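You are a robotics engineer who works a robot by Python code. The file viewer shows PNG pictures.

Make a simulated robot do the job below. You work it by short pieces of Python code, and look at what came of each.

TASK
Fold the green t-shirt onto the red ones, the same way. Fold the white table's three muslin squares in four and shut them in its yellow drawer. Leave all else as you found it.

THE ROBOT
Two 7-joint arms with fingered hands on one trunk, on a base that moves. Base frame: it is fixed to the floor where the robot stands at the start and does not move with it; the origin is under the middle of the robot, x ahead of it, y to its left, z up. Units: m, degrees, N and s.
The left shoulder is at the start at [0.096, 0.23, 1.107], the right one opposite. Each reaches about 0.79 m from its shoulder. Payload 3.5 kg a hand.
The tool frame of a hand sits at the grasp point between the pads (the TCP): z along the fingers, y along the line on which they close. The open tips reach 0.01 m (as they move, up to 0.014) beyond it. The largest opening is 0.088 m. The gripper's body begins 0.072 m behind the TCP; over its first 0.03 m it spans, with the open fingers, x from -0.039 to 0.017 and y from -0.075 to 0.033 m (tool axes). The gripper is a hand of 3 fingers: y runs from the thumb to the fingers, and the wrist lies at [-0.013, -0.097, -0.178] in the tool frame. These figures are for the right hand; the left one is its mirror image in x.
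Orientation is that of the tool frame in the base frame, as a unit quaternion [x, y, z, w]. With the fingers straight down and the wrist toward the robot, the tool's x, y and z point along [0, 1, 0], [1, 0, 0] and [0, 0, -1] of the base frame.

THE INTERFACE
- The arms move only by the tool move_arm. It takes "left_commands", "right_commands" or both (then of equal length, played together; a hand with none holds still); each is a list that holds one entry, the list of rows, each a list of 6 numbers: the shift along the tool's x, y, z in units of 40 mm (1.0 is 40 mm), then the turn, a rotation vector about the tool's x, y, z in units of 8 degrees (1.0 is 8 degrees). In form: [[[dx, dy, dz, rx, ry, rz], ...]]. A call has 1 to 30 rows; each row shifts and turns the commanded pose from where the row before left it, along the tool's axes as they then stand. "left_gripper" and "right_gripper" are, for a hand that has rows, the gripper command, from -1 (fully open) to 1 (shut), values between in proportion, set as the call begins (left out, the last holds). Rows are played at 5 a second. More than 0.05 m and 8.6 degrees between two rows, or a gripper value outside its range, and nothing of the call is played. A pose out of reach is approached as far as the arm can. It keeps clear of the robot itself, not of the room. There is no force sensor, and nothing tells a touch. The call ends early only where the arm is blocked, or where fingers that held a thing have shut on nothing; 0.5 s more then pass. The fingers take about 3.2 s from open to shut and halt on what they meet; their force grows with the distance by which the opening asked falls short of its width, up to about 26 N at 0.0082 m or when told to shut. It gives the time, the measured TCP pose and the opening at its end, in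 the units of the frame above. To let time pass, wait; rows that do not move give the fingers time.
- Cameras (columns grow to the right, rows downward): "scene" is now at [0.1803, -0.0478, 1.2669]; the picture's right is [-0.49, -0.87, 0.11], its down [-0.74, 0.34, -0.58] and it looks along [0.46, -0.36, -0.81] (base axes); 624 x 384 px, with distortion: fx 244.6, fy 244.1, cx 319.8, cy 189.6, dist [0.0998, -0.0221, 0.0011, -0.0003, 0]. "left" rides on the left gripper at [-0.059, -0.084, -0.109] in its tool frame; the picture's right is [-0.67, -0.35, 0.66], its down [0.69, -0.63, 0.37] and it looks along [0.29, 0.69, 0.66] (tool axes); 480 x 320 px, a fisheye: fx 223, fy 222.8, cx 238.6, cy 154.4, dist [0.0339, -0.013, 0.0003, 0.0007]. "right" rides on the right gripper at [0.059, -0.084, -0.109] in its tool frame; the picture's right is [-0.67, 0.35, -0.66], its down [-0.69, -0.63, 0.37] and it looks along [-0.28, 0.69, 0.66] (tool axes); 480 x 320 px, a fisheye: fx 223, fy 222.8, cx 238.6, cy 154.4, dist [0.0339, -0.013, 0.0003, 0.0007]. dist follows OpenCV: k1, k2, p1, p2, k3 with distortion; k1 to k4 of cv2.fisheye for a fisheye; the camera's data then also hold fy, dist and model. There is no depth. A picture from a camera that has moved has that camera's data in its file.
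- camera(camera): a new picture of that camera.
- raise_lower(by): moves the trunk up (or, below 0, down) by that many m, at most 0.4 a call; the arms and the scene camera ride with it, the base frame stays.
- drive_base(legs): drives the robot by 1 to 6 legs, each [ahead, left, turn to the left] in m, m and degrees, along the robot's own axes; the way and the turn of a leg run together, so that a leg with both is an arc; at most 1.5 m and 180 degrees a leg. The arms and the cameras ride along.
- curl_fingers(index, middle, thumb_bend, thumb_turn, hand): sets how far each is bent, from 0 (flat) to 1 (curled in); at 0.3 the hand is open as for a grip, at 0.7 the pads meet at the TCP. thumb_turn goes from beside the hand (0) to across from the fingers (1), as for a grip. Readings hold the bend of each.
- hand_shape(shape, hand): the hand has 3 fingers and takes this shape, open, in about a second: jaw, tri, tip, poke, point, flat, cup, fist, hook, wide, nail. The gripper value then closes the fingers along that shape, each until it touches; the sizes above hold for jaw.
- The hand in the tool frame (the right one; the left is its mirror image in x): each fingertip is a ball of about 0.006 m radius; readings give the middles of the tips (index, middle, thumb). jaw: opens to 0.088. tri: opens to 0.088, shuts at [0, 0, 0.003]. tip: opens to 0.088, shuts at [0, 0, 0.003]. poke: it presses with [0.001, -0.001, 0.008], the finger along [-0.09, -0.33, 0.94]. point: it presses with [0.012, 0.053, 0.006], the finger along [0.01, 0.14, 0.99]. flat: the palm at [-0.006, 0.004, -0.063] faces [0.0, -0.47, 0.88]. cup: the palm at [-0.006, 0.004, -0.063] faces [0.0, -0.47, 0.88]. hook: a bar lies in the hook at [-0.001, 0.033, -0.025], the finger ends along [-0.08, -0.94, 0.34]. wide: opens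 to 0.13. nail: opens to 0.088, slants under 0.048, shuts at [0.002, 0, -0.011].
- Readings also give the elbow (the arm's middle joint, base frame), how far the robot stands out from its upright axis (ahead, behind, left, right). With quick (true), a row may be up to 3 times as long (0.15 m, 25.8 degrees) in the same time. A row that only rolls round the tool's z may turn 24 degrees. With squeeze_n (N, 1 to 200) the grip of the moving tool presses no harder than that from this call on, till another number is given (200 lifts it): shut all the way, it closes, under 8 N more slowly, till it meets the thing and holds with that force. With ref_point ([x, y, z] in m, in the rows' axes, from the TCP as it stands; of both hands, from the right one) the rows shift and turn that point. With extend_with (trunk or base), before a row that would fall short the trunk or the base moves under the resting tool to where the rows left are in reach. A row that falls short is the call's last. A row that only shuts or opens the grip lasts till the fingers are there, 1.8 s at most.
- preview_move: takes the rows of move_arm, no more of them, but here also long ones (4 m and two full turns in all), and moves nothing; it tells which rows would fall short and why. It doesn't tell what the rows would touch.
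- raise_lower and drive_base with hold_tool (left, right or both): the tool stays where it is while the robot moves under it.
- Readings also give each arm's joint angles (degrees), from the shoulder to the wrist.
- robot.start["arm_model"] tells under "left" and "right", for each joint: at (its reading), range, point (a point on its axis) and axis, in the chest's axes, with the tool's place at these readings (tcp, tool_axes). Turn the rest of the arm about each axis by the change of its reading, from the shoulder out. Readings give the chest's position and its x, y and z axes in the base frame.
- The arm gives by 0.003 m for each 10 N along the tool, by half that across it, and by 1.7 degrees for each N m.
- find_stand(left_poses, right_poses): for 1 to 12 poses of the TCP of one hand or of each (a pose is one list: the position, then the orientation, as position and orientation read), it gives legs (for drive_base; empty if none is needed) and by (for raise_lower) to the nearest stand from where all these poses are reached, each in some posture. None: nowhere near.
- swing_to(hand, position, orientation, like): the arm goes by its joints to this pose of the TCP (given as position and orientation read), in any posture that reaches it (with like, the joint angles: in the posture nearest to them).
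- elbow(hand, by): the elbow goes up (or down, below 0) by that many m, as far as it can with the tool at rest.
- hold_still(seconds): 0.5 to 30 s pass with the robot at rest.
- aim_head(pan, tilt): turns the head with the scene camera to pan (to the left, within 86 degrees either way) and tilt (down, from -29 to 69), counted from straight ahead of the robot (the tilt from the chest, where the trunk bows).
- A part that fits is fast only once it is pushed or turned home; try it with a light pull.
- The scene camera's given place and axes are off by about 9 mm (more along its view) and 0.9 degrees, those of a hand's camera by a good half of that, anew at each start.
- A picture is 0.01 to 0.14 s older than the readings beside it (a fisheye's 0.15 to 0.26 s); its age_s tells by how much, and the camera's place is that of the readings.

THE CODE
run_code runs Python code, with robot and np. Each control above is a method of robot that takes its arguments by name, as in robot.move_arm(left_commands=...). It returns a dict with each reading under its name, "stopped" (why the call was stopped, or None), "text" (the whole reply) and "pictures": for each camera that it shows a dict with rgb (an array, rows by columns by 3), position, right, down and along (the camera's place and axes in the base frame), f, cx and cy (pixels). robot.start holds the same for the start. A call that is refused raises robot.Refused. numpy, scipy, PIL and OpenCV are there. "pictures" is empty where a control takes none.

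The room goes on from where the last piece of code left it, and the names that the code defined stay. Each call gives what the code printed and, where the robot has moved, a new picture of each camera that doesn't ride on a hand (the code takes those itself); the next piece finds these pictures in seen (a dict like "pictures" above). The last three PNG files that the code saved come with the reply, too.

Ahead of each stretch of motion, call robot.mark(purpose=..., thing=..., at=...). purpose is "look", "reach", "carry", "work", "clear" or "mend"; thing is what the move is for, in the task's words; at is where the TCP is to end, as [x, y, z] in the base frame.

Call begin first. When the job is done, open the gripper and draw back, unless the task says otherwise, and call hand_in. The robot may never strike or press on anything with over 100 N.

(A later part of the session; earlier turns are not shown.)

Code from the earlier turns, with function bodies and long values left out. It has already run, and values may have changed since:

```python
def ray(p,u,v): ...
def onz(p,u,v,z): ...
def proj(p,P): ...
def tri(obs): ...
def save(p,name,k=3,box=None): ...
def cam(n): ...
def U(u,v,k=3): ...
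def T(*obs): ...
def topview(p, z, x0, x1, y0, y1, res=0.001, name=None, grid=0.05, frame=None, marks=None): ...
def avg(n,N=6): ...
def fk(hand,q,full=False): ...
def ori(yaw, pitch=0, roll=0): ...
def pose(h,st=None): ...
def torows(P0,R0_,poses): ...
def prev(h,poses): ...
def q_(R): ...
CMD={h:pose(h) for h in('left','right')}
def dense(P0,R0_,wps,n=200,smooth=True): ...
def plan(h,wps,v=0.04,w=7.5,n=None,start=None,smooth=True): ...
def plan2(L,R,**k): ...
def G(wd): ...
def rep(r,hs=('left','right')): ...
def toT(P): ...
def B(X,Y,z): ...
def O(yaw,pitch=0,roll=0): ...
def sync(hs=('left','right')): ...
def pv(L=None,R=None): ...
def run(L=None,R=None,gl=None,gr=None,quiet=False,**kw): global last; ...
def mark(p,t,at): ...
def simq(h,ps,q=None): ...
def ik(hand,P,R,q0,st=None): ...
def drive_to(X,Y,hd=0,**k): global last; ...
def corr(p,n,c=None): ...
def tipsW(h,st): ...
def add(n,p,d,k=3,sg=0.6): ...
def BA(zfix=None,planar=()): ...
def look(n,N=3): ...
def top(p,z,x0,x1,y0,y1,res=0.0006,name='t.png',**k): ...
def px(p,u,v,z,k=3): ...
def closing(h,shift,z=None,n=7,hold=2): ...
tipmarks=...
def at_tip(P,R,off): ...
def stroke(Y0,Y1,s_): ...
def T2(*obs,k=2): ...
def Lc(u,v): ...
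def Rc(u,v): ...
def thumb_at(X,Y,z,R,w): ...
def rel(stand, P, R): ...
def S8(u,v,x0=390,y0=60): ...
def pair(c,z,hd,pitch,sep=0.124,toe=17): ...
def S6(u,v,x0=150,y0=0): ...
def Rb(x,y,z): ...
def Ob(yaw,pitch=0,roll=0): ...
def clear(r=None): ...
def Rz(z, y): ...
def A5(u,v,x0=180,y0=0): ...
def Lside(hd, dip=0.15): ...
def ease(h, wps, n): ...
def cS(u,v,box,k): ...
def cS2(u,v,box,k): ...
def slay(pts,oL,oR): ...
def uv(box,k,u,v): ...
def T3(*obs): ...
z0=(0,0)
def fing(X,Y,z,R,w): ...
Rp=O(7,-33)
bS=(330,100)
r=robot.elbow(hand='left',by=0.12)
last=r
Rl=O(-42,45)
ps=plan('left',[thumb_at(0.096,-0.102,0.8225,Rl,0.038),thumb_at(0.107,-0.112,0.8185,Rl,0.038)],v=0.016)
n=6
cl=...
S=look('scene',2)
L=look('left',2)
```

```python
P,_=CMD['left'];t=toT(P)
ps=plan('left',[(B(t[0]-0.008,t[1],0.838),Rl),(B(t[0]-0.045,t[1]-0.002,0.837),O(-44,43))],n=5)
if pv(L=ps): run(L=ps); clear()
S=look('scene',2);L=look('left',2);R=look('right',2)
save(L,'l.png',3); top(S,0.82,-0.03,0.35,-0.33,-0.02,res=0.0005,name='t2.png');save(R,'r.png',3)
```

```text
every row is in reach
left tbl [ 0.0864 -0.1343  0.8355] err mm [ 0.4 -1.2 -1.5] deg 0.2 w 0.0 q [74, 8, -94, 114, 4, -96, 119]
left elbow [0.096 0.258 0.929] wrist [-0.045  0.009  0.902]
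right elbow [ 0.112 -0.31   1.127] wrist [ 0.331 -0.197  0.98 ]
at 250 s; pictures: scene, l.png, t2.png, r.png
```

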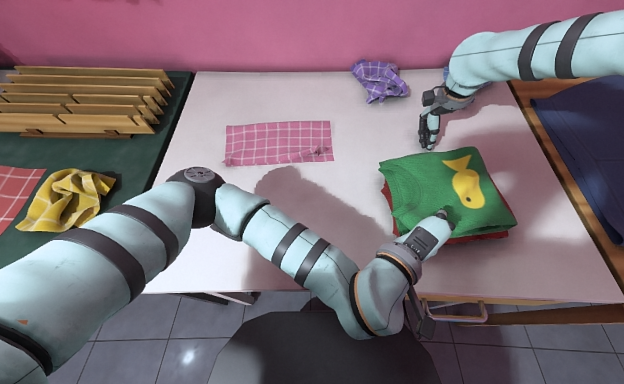

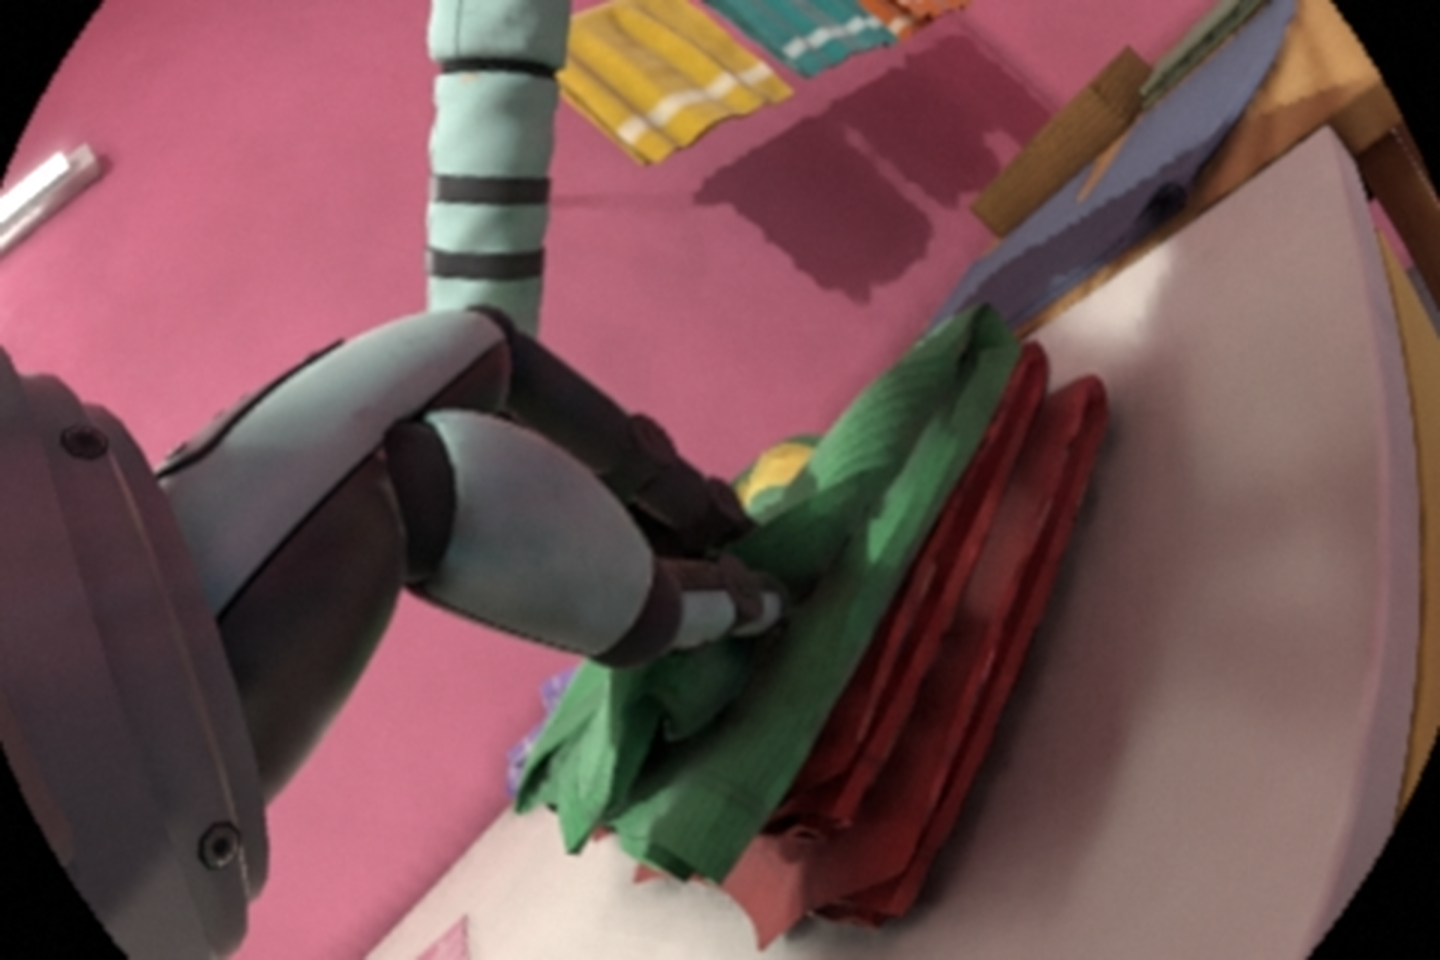

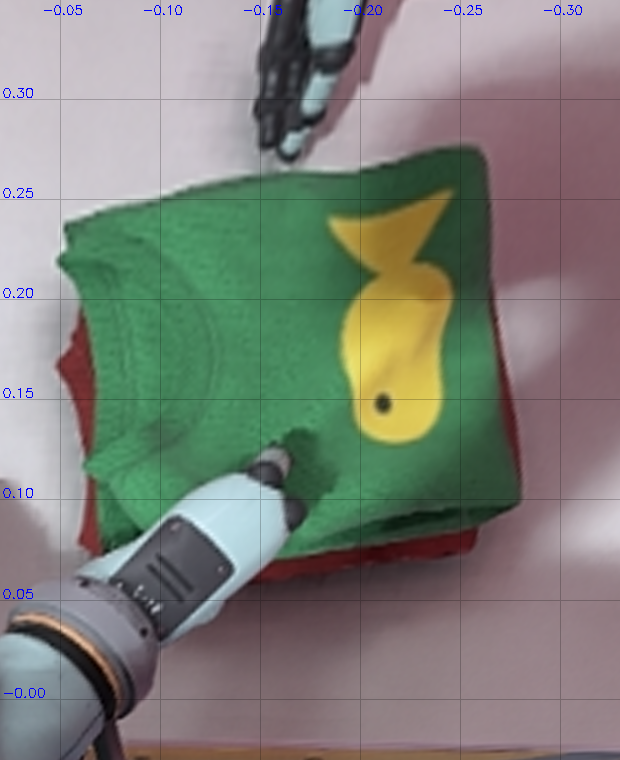

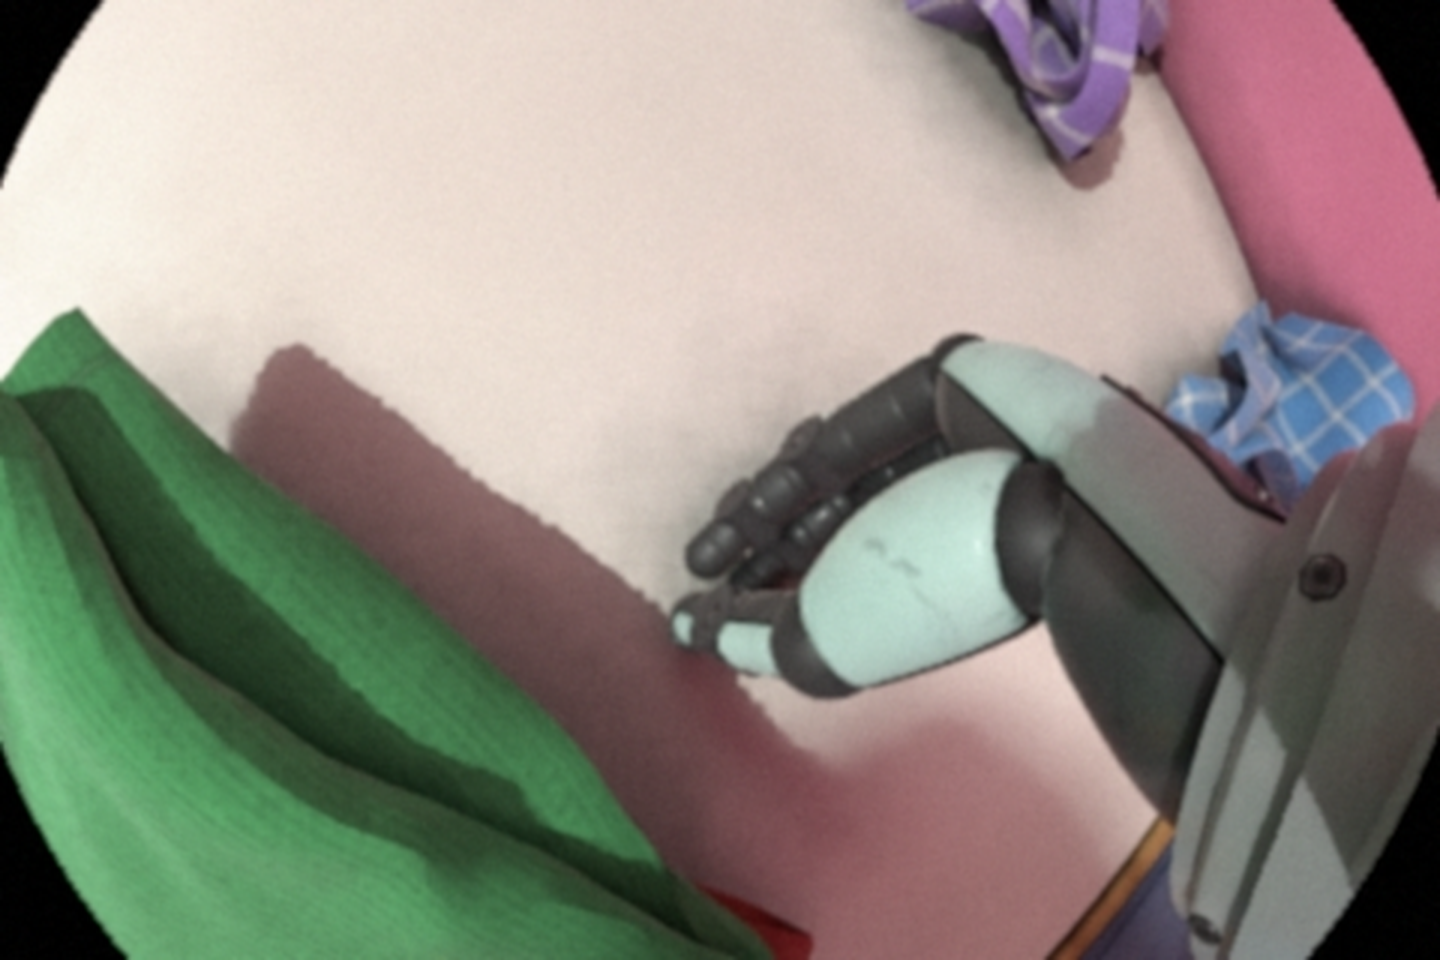

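```python
for z in (0.797,0.805,0.815,0.825):
    print(z,'lower',[px(R,u,v,z)[:2] for u,v in ((80,310),(300,510),(520,690),(690,880))],'upper',[px(R,u,v,z)[:2] for u,v in ((20,410),(150,630),(400,790),(640,910))],'red',px(R,810,935,z)[:2])
top(S,0.805,-0.03,0.35,-0.33,-0.02,res=0.0005,name='t2.png')
top(R,0.805,0.15,0.35,-0.33,-0.02,res=0.0005,name='t.png')
```

```text
0.797 lower [array([ 0.2541, -0.0601]), array([ 0.2671, -0.1164]), array([ 0.2747, -0.1657]), array([ 0.2686, -0.2234])] upper [array([ 0.2325, -0.0649]), array([ 0.2292, -0.1128]), array([ 0.2441, -0.165 ]), array([ 0.2562, -0.2207])] red [ 0.2753 -0.2635]
0.805 lower [array([ 0.2571, -0.0647]), array([ 0.2692, -0.1172]), array([ 0.2763, -0.163 ]), array([ 0.2706, -0.2168])] upper [array([ 0.237 , -0.0692]), array([ 0.2339, -0.1138]), array([ 0.2477, -0.1624]), array([ 0.259 , -0.2143])] red [ 0.2768 -0.2542]
0.815 lower [array([ 0.2608, -0.0704]), array([ 0.2718, -0.1181]), array([ 0.2782, -0.1597]), array([ 0.2731, -0.2086])] upper [array([ 0.2425, -0.0745]), array([ 0.2398, -0.1151]), array([ 0.2523, -0.1592]), array([ 0.2625, -0.2063])] red [ 0.2787 -0.2425]
0.825 lower [array([ 0.2645, -0.0762]), array([ 0.2744, -0.119 ]), array([ 0.2802, -0.1565]), array([ 0.2755, -0.2003])] upper [array([ 0.2481, -0.0799]), array([ 0.2456, -0.1163]), array([ 0.2569, -0.1559]), array([ 0.2661, -0.1983])] red [ 0.2806 -0.2308]
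at 250 s; pictures: t2.png, t.png
```

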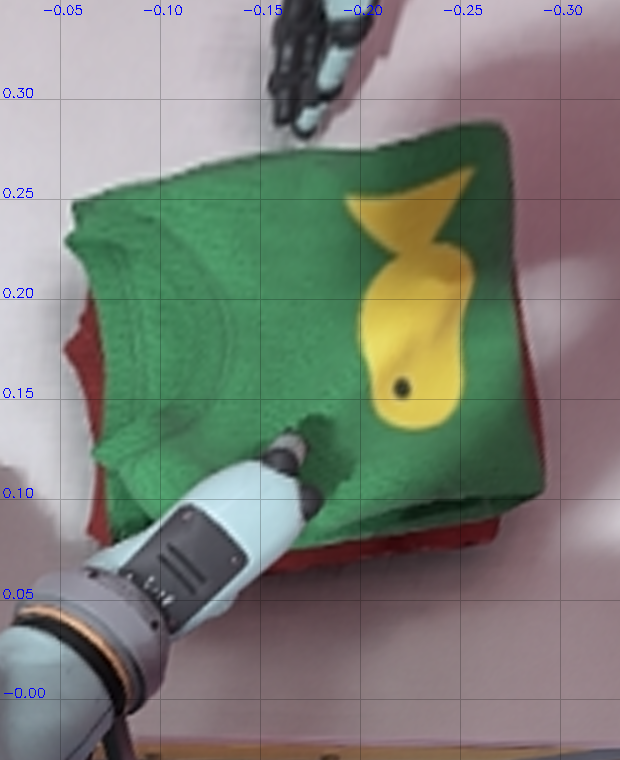

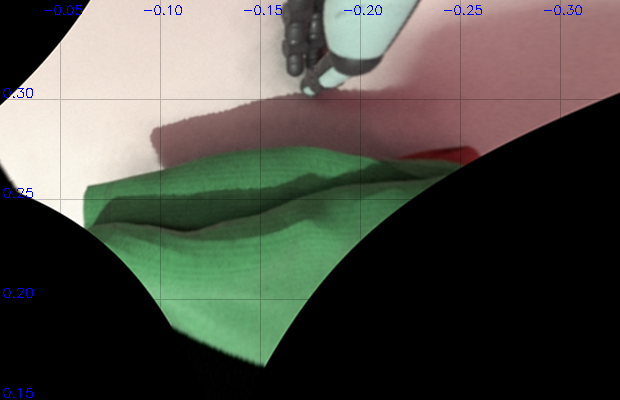

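```python
mark('mend','red t-shirts',B(0.262,-0.195,0.777))
Rl=CMD['left'][1]; th=toT(tipsW('left',last)[2]); print(th)
pl=[thumb_at(th[0],th[1],0.823,Rl,0.004+0.026*i/4) for i in range(1,5)]
pl+=plan('left',[thumb_at(th[0]-0.028,th[1]+0.024,0.826,Rl,0.03),(B(0.07,-0.02,0.88),O(-50,35)),(B(0.13,0.13,0.93),O(-50,25))],start=pl[-1],v=0.026)
pr=plan('right',[(B(0.298,-0.195,0.777),Rp)],n=6)
pr+=plan('right',[(B(0.263,-0.193,0.777),Rp)],start=pr[-1],n=5)
pr+=plan('right',[(B(0.30,-0.19,0.80),Rp),(B(0.34,-0.16,0.865),O(5,-20))],start=pr[-1],n=5)
print(len(pl),len(pr))
pl+= [pl[-1]]*(len(pr)-len(pl))
if pv(L=pl,R=pr): run(L=pl,R=pr,gl=G(0.032)); clear()
S=look('scene',2);L=look('left',2);R=look('right',2)
save(L,'l.png',3); top(S,0.81,-0.03,0.35,-0.33,-0.02,res=0.0005,name='t2.png');save(R,'r.png',3)
```

```text
[ 0.08152999 -0.13092673  0.82650866]
17 16
Traceback (most recent call last):
  File "code112", line 10, in <module>
    if pv(L=pl,R=pr): run(L=pl,R=pr,gl=G(0.032)); clear()
       ~~^^^^^^^^^^^
  File "code9", line 46, in pv
    t=robot.preview_move(**k)['text']
      ~~~~~~~~~~~~~~~~~~^^^^^
Refused: give rows for one hand, or as many for the one as for the other
at 250 s; pictures: none, as the robot has not moved
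```

```python
pr+=[pr[-1]]*(len(pl)-len(pr))
if pv(L=pl,R=pr): run(L=pl,R=pr,gl=G(0.032)); clear()
S=look('scene',2);L=look('left',2);R=look('right',2)
save(L,'l.png',3); top(S,0.81,-0.03,0.35,-0.33,-0.02,res=0.0005,name='t2.png');save(R,'r.png',3)
```

```text
left hand would fall short: row 11, 12, 13, 14, 15, 16, 17 (row 11: joint 4 at its end (1 is at the shoulder); short by 0.01 m and 1.0 degrees; another posture of the arm reaches the last pose; with extend_with the robot looks for a place from which the rows are in reach)
at 250 s; pictures: scene, l.png, t2.png, r.png
```

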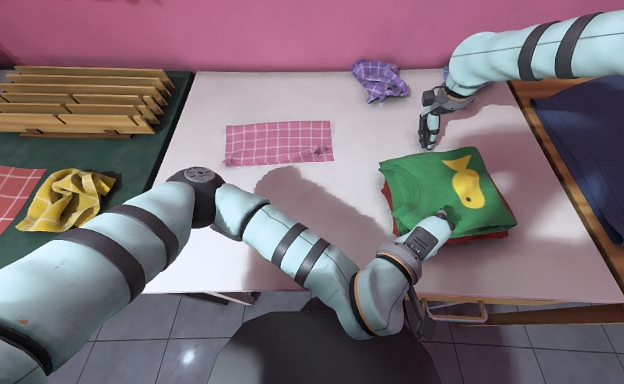

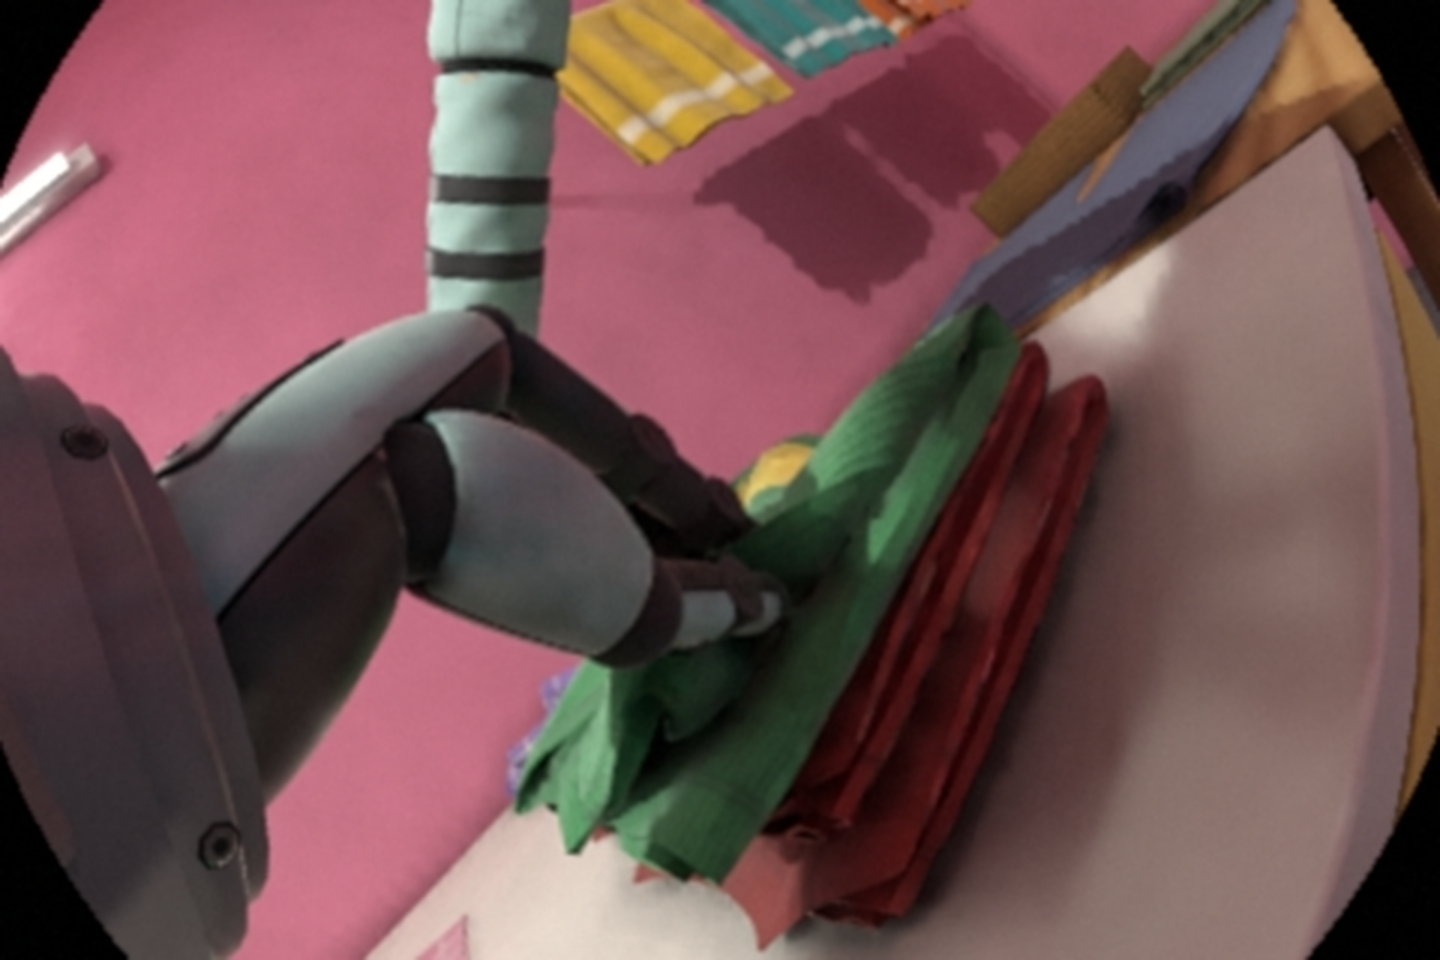

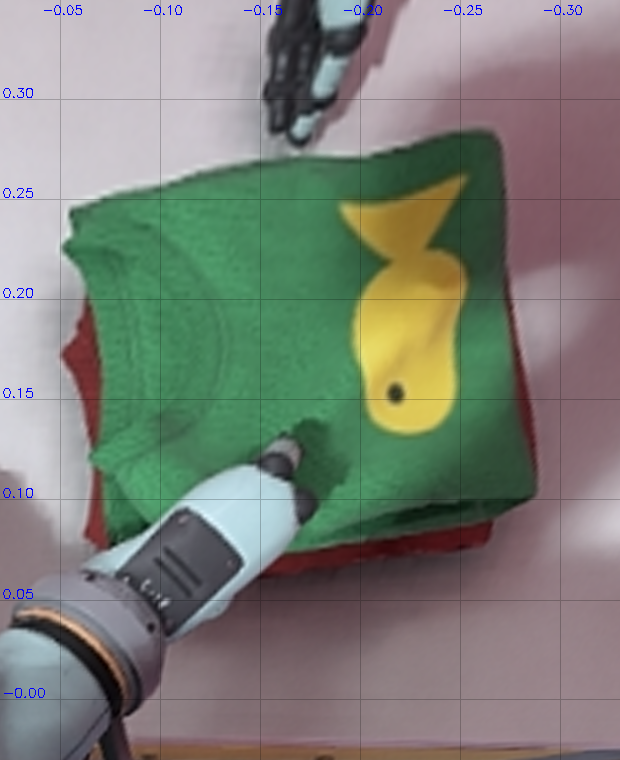

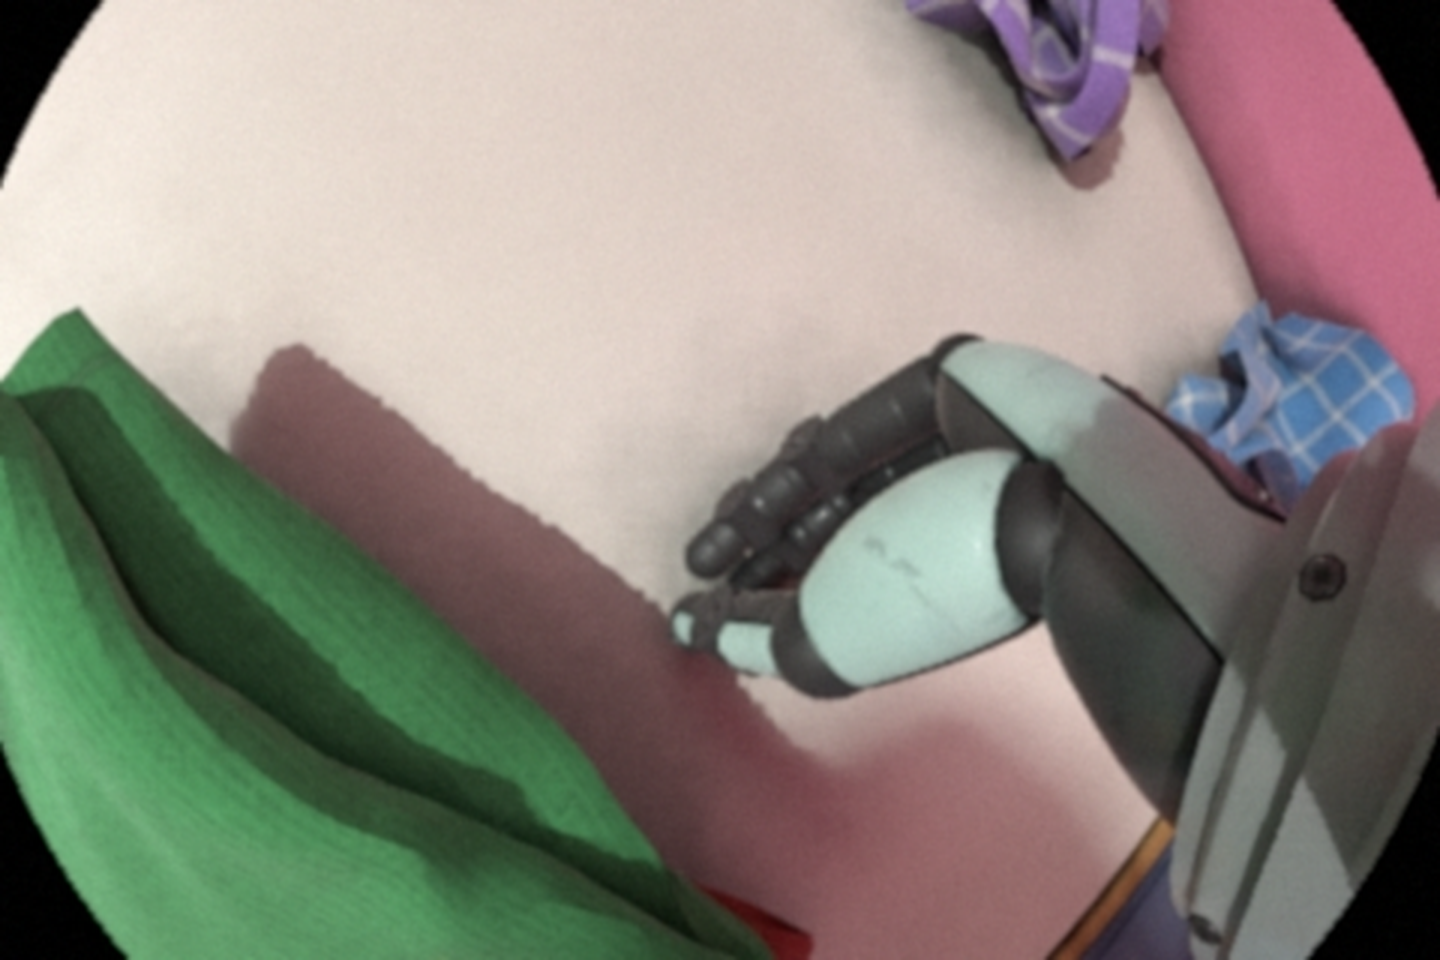

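```python
pl=[thumb_at(th[0],th[1],0.823,Rl,0.004+0.026*i/4) for i in range(1,5)]
pl+=plan('left',[thumb_at(th[0]-0.026,th[1]+0.02,0.826,Rl,0.03),(B(0.075,-0.08,0.868),O(-54,36)),(B(0.17,0.03,0.895),O(-58,25)),(B(0.24,0.19,0.92),O(-50,15))],start=pl[-1],n=13)
if pv(L=pl,R=pr): run(L=pl,R=pr,gl=G(0.032)); clear()
S=look('scene',2);L=look('left',2);R=look('right',2)
save(L,'l.png',3); top(S,0.81,-0.03,0.35,-0.33,-0.02,res=0.0005,name='t2.png');save(R,'r.png',3)
```

```text
every row is in reach
left tbl [0.2403 0.1908 0.9194] err mm [ 0.5  0.7 -0.6] deg 0.2 w 0.0322 q [123, 76, -122, 126, 38, -15, 75]
right tbl [ 0.3402 -0.1609  0.8638] err mm [-0.  -0.9 -1.2] deg 0.4 w 0.0022 q [113, 62, -113, 88, 116, -59, 57]
left elbow [0.028 0.514 1.219] wrist [0.158 0.308 1.067]
right elbow [ 0.092 -0.32   1.185] wrist [ 0.31  -0.175  1.067]
at 254 s; pictures: scene, l.png, t2.png, r.png
```

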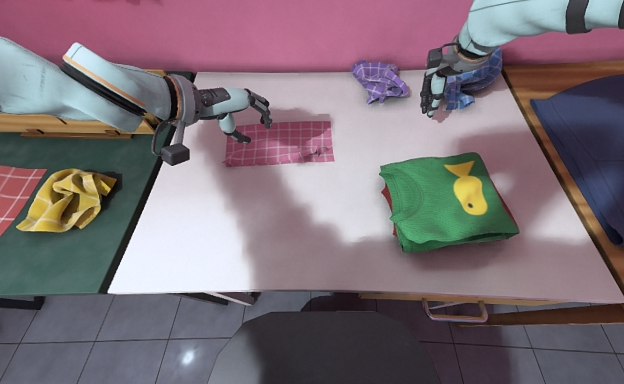

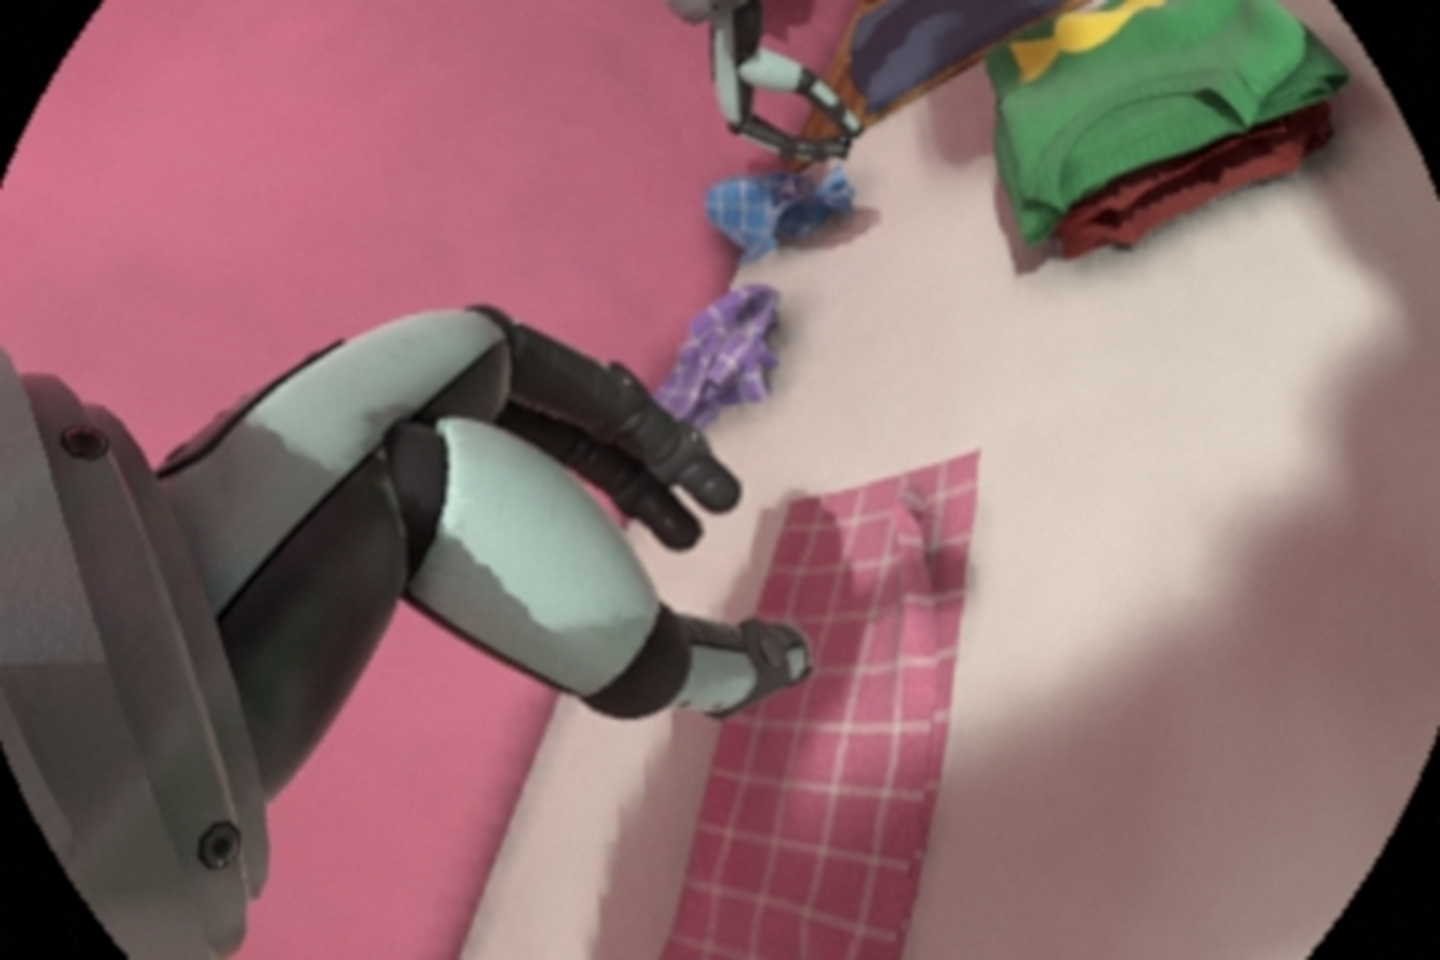

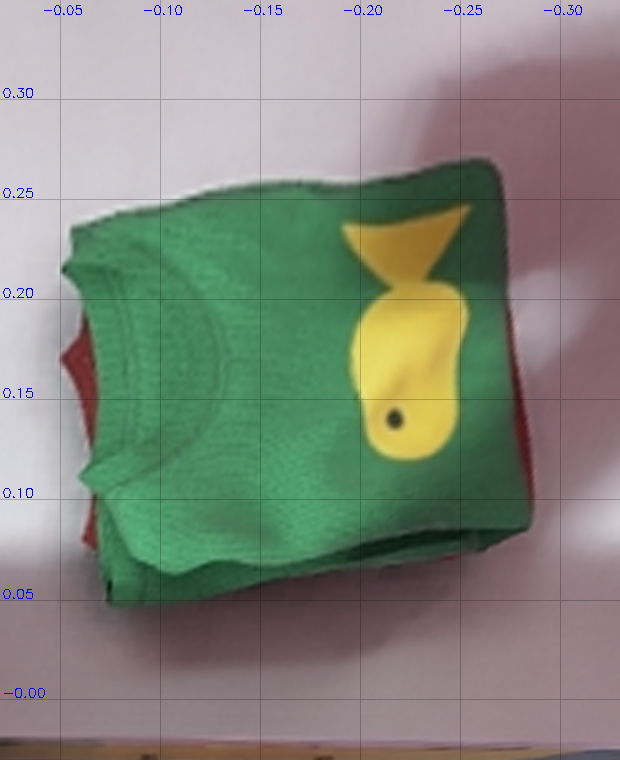

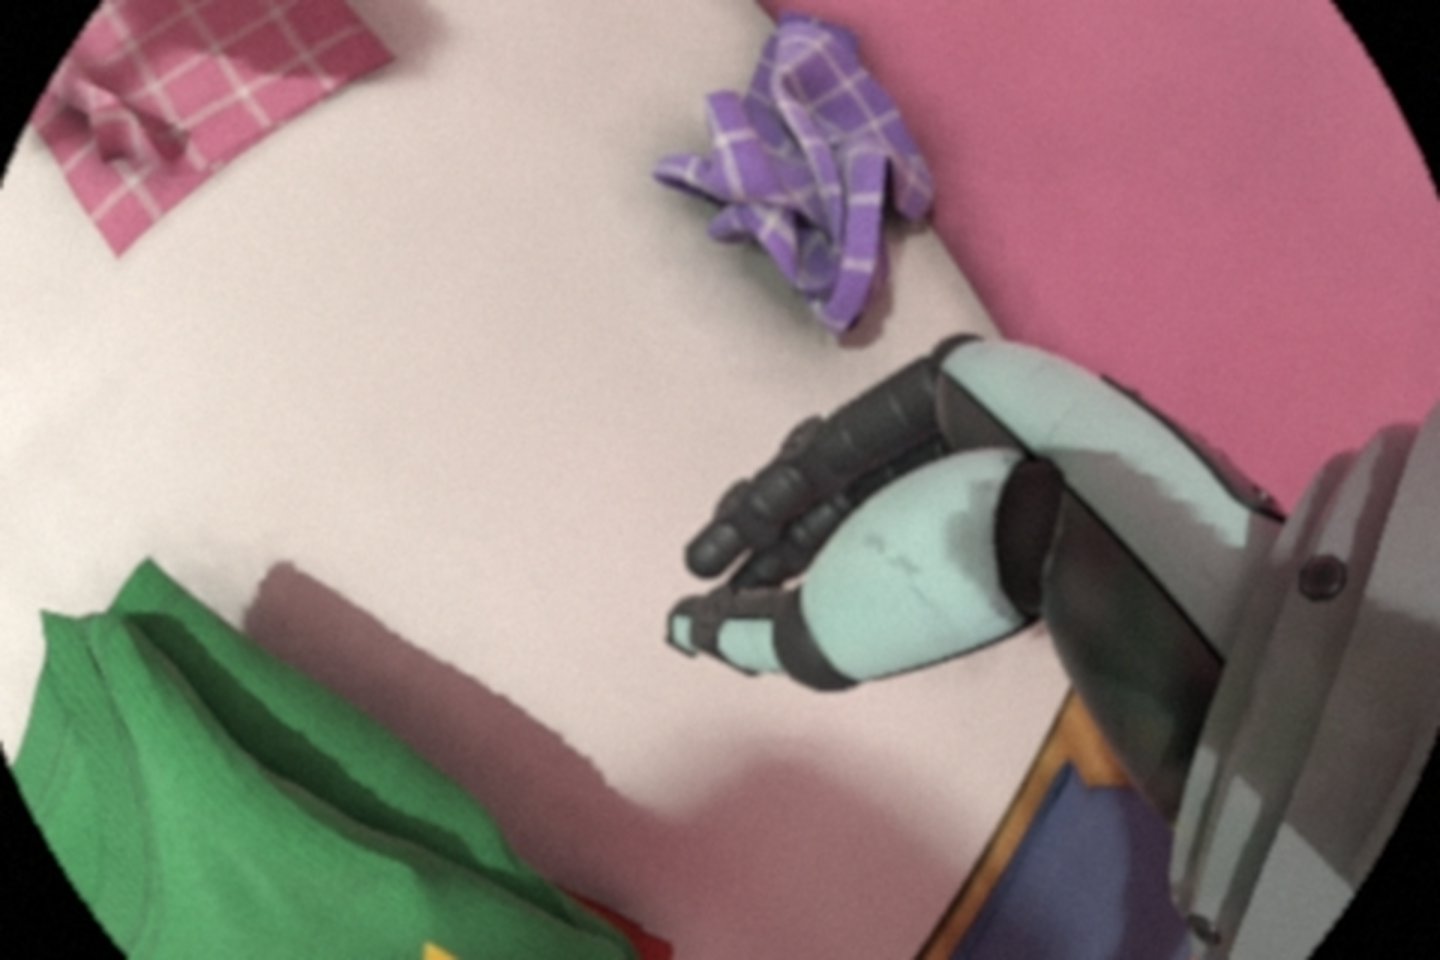

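```python
S=look('scene',6);L=look('left',6);R=look('right',8)
save(R,'r.png',9,box=(205,0,325,120)); save(S,'s.png',14,box=(340,50,420,112)); save(L,'l.png',14,box=(205,85,275,150))
```

```text
at 254 s; pictures: r.png, s.png, l.png
```

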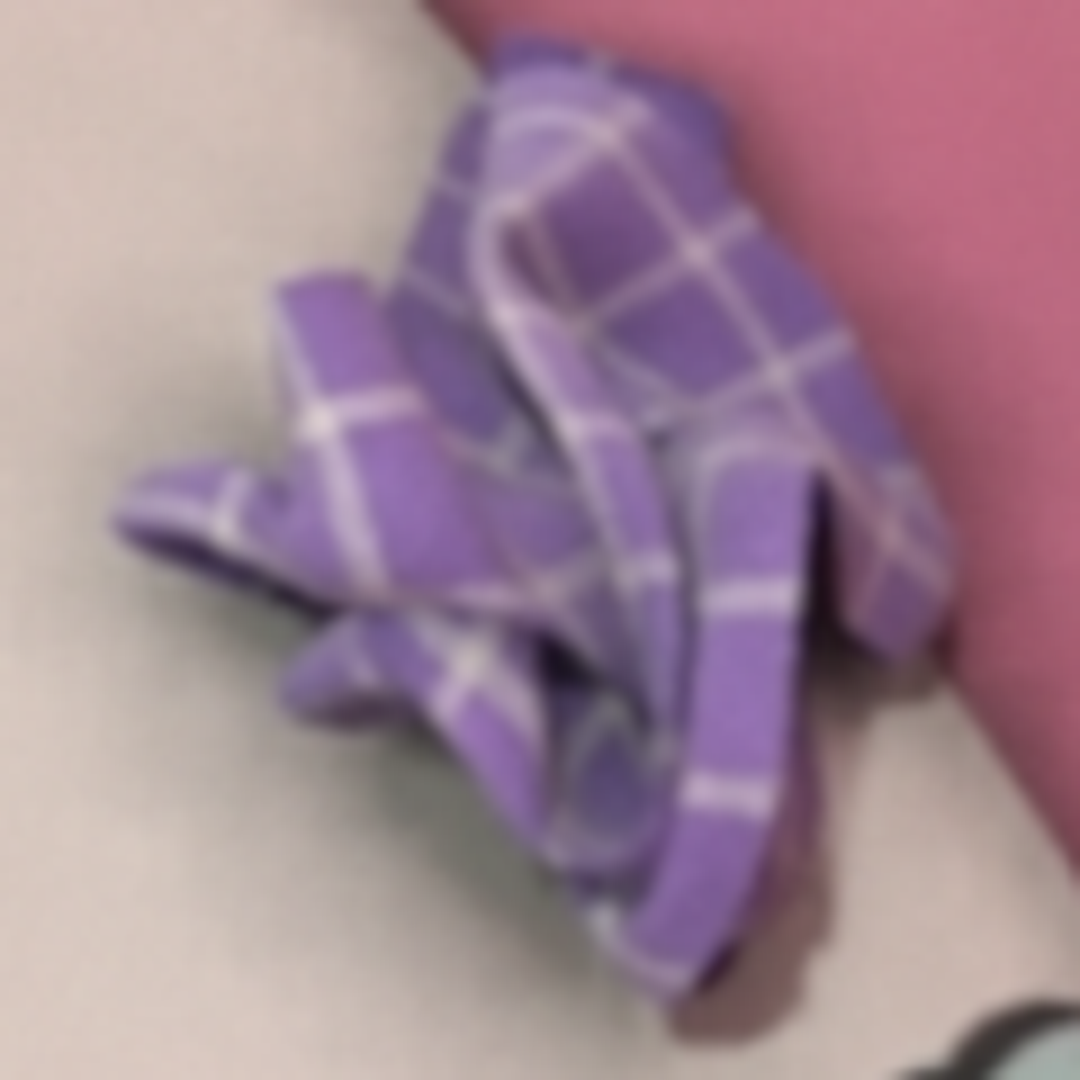

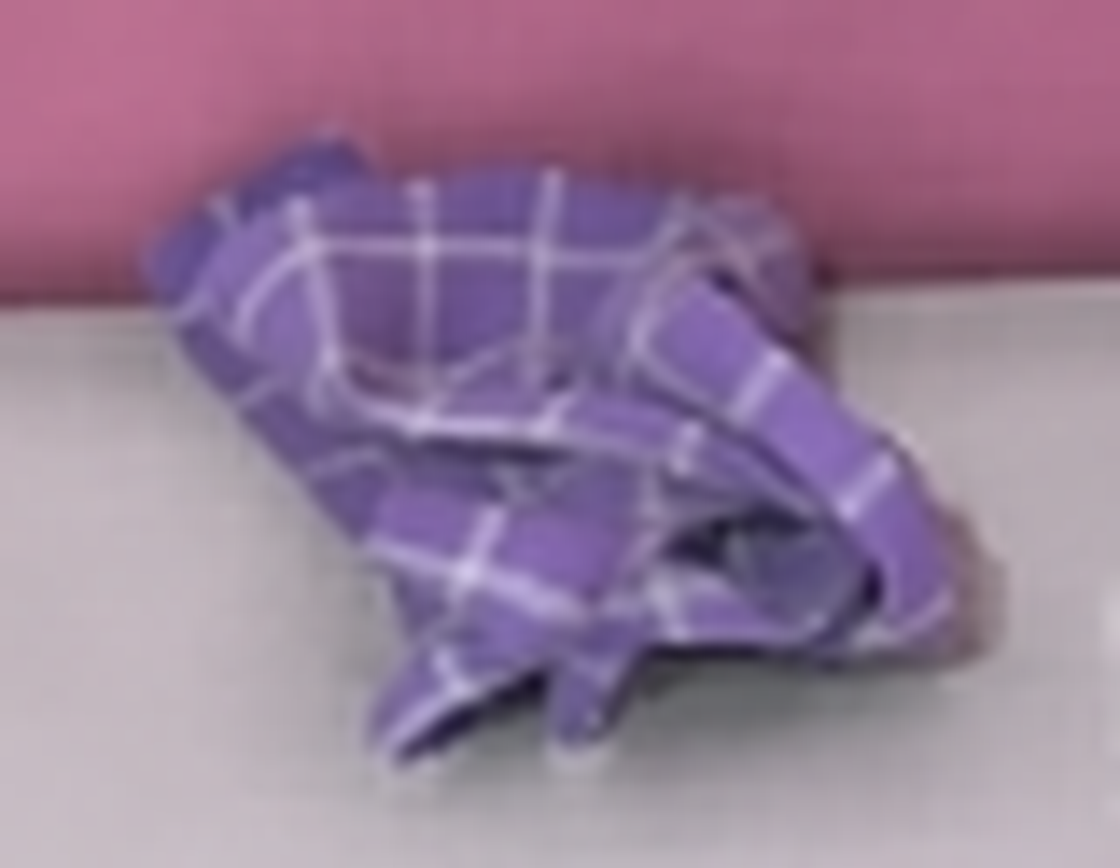

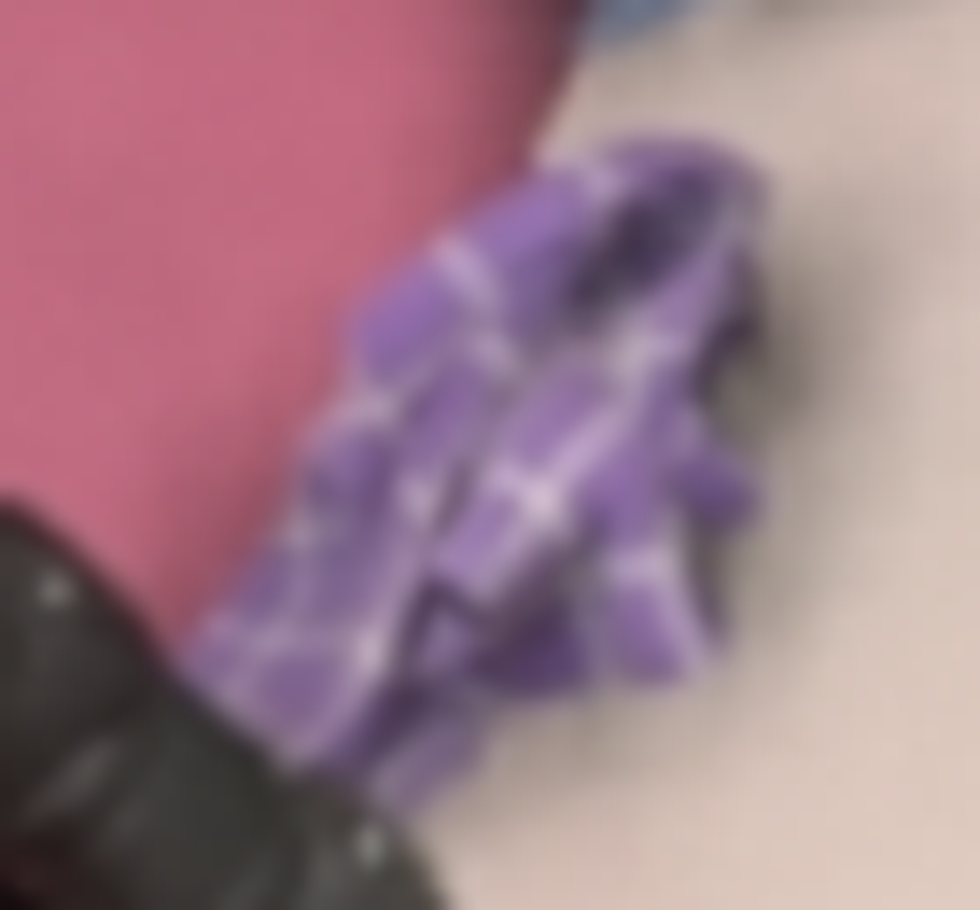

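```python
bR=(205,0);bS=(340,50);bL=(205,85)
print('band end near',T3((R,bR,9,278,285),(S,bS,14,365,535),(L,bL,14,480,602)))
print('band end far',T3((R,bR,9,358,275),(S,bS,14,390,485),(L,bL,14,438,568)))
print('band cross',T3((R,bR,9,320,420),(S,bS,14,470,572),(L,bL,14,542,497)))
print('tip1',T3((R,bR,9,112,520),(S,bS,14,395,768),(L,bL,14,715,655)))
print('tip2',T3((R,bR,9,282,695),(S,bS,14,578,748),(L,bL,14,760,495)))
print('right band a',T3((R,bR,9,750,595),(S,bS,14,760,385),(L,bL,14,470,280)))
print('right band b',T3((R,bR,9,728,792),(S,bS,14,868,488),(L,bL,14,600,185)))
print('back cross',T3((R,bR,9,700,258),(S,bS,14,428,243)))
print('back cross',T3((R,bR,9,783,377),(S,bS,14,545,252)))
print('back cross',T3((R,bR,9,610,135),(S,bS,14,312,243)))
```

```text
band end near (array([ 0.5026, -0.048 ,  0.797 ]), array([0.0005, 0.0009, 0.0013]))
band end far (array([ 0.5098, -0.0533,  0.8028]), array([0.0007, 0.0009, 0.0014]))
band cross (array([ 0.4933, -0.0674,  0.7967]), array([0.0004, 0.0002, 0.0004]))
tip1 (array([ 0.4834, -0.0575,  0.7596]), array([0.0004, 0.0014, 0.0013]))
tip2 (array([ 0.4867, -0.0942,  0.7601]), array([0.0008, 0.0013, 0.0006]))
right band a (array([ 0.5262, -0.1234,  0.81  ]), array([0.0006, 0.0006, 0.0008]))
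right band b (array([ 0.505 , -0.1431,  0.8031]), array([0.0003, 0.0005, 0.0002]))
back cross (array([ 0.6145, -0.0727,  0.7798]), array([0.0003, 0.0003]))
back cross (array([ 0.6192, -0.0991,  0.7743]), array([0.0002, 0.0002]))
back cross (array([ 0.6053, -0.0463,  0.7873]), array([0., 0.]))
at 254 s; pictures: none, as the robot has not moved
```

```python
mark('reach','purple muslin square',B(0.503,-0.056,0.79))
Rq=O(-18,10)
ps=plan('right',[(B(0.43,-0.10,0.875),O(-8,-2)),(B(0.485,-0.058,0.855),Rq)],v=0.035)
if pv(R=ps): run(R=ps,gr=G(0.034)); clear()
R=look('right',6)
save(R,'r.png',3); save(R,'r2.png',7,box=(170,70,330,220)); print(toT(R['position']))
```

```text
every row is in reach
right tbl [ 0.4858 -0.0584  0.8542] err mm [ 0.7 -0.6 -0.8] deg 0.3 w 0.0333 q [113, 30, -122, 61, 84, -54, 109]
left elbow [0.028 0.514 1.219] wrist [0.158 0.308 1.068]
right elbow [ 0.148 -0.172  1.147] wrist [ 0.36  -0.03   1.015]
[0.40646004 0.03200645 0.94697272]
at 256 s; pictures: scene, r.png, r2.png
```

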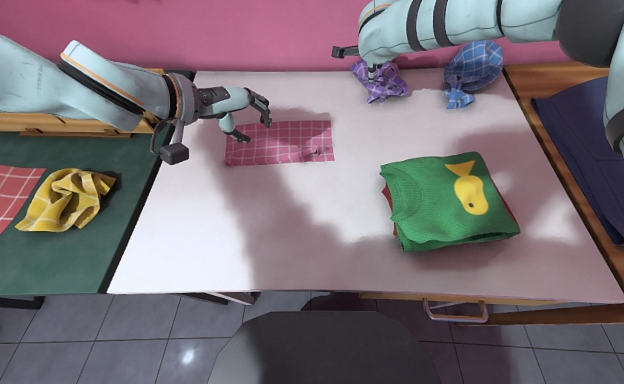

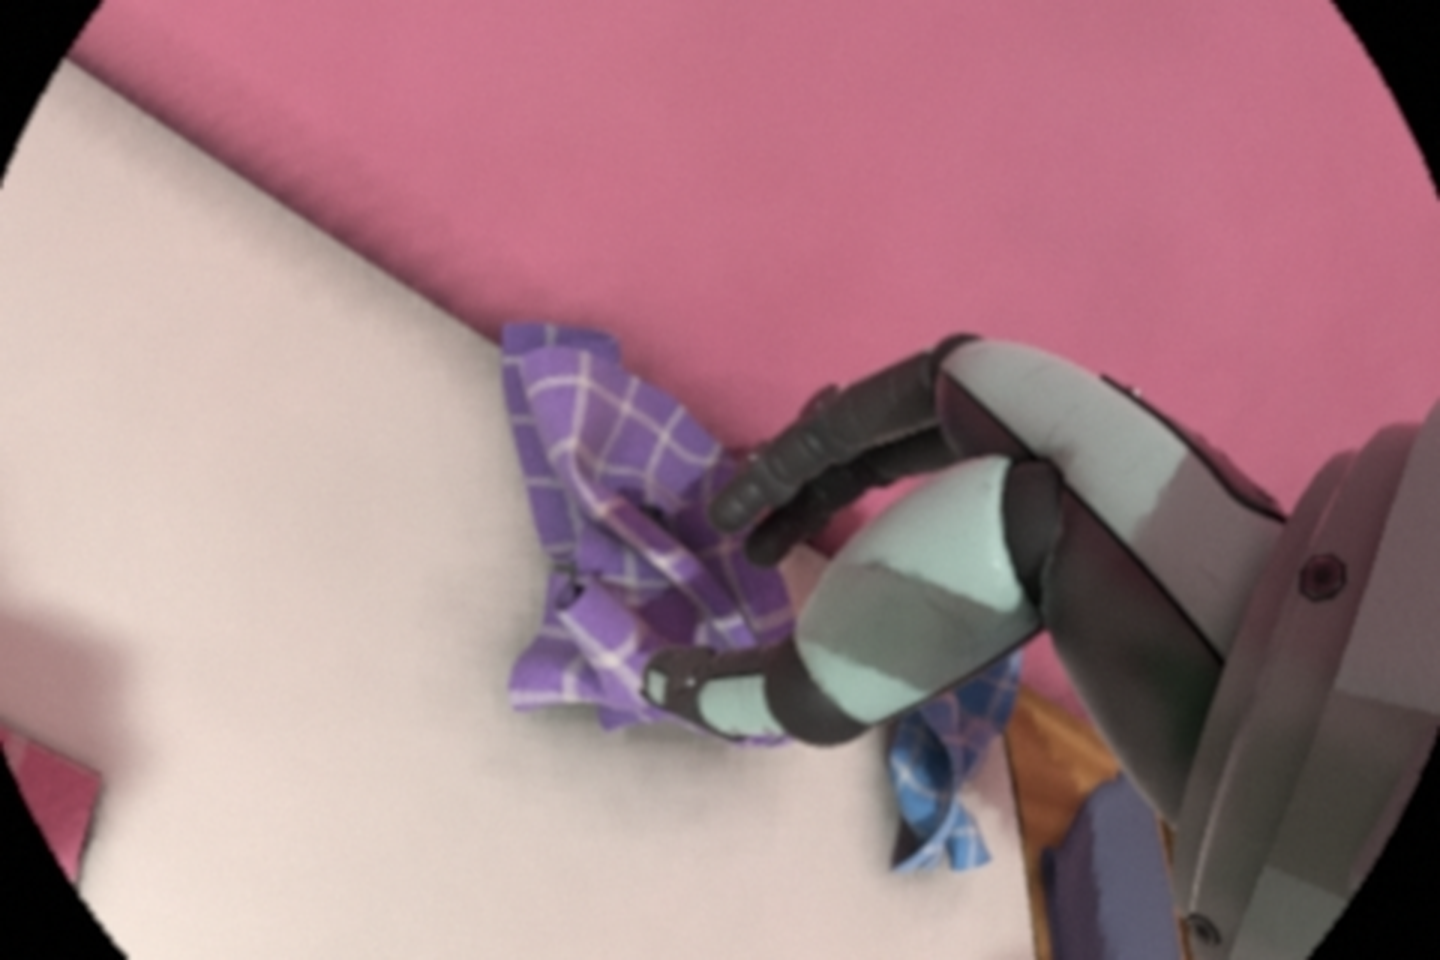

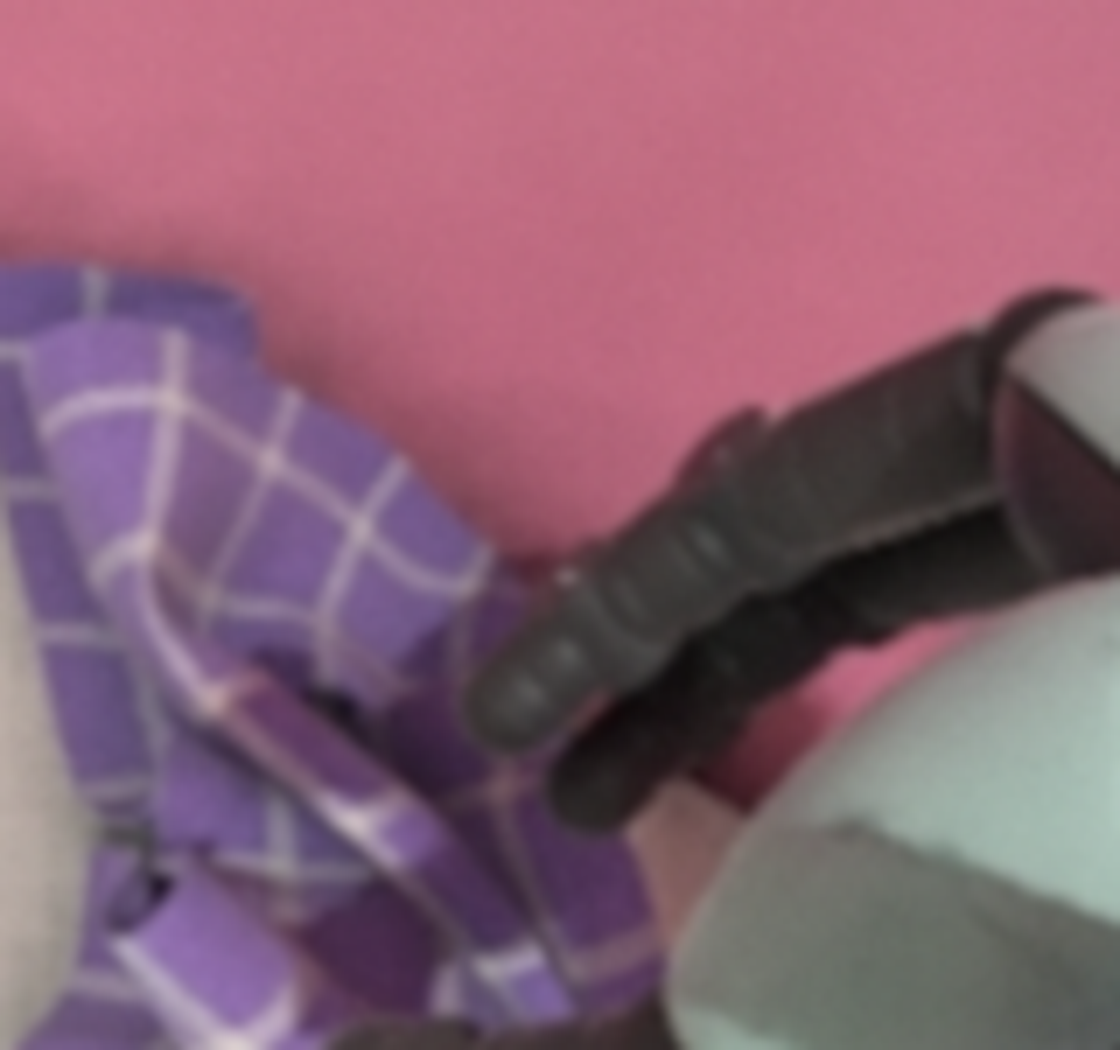

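```python
R2_=R
save(R,'r2.png',9,box=(155,95,265,255))
```

```text
at 256 s; pictures: r2.png
```

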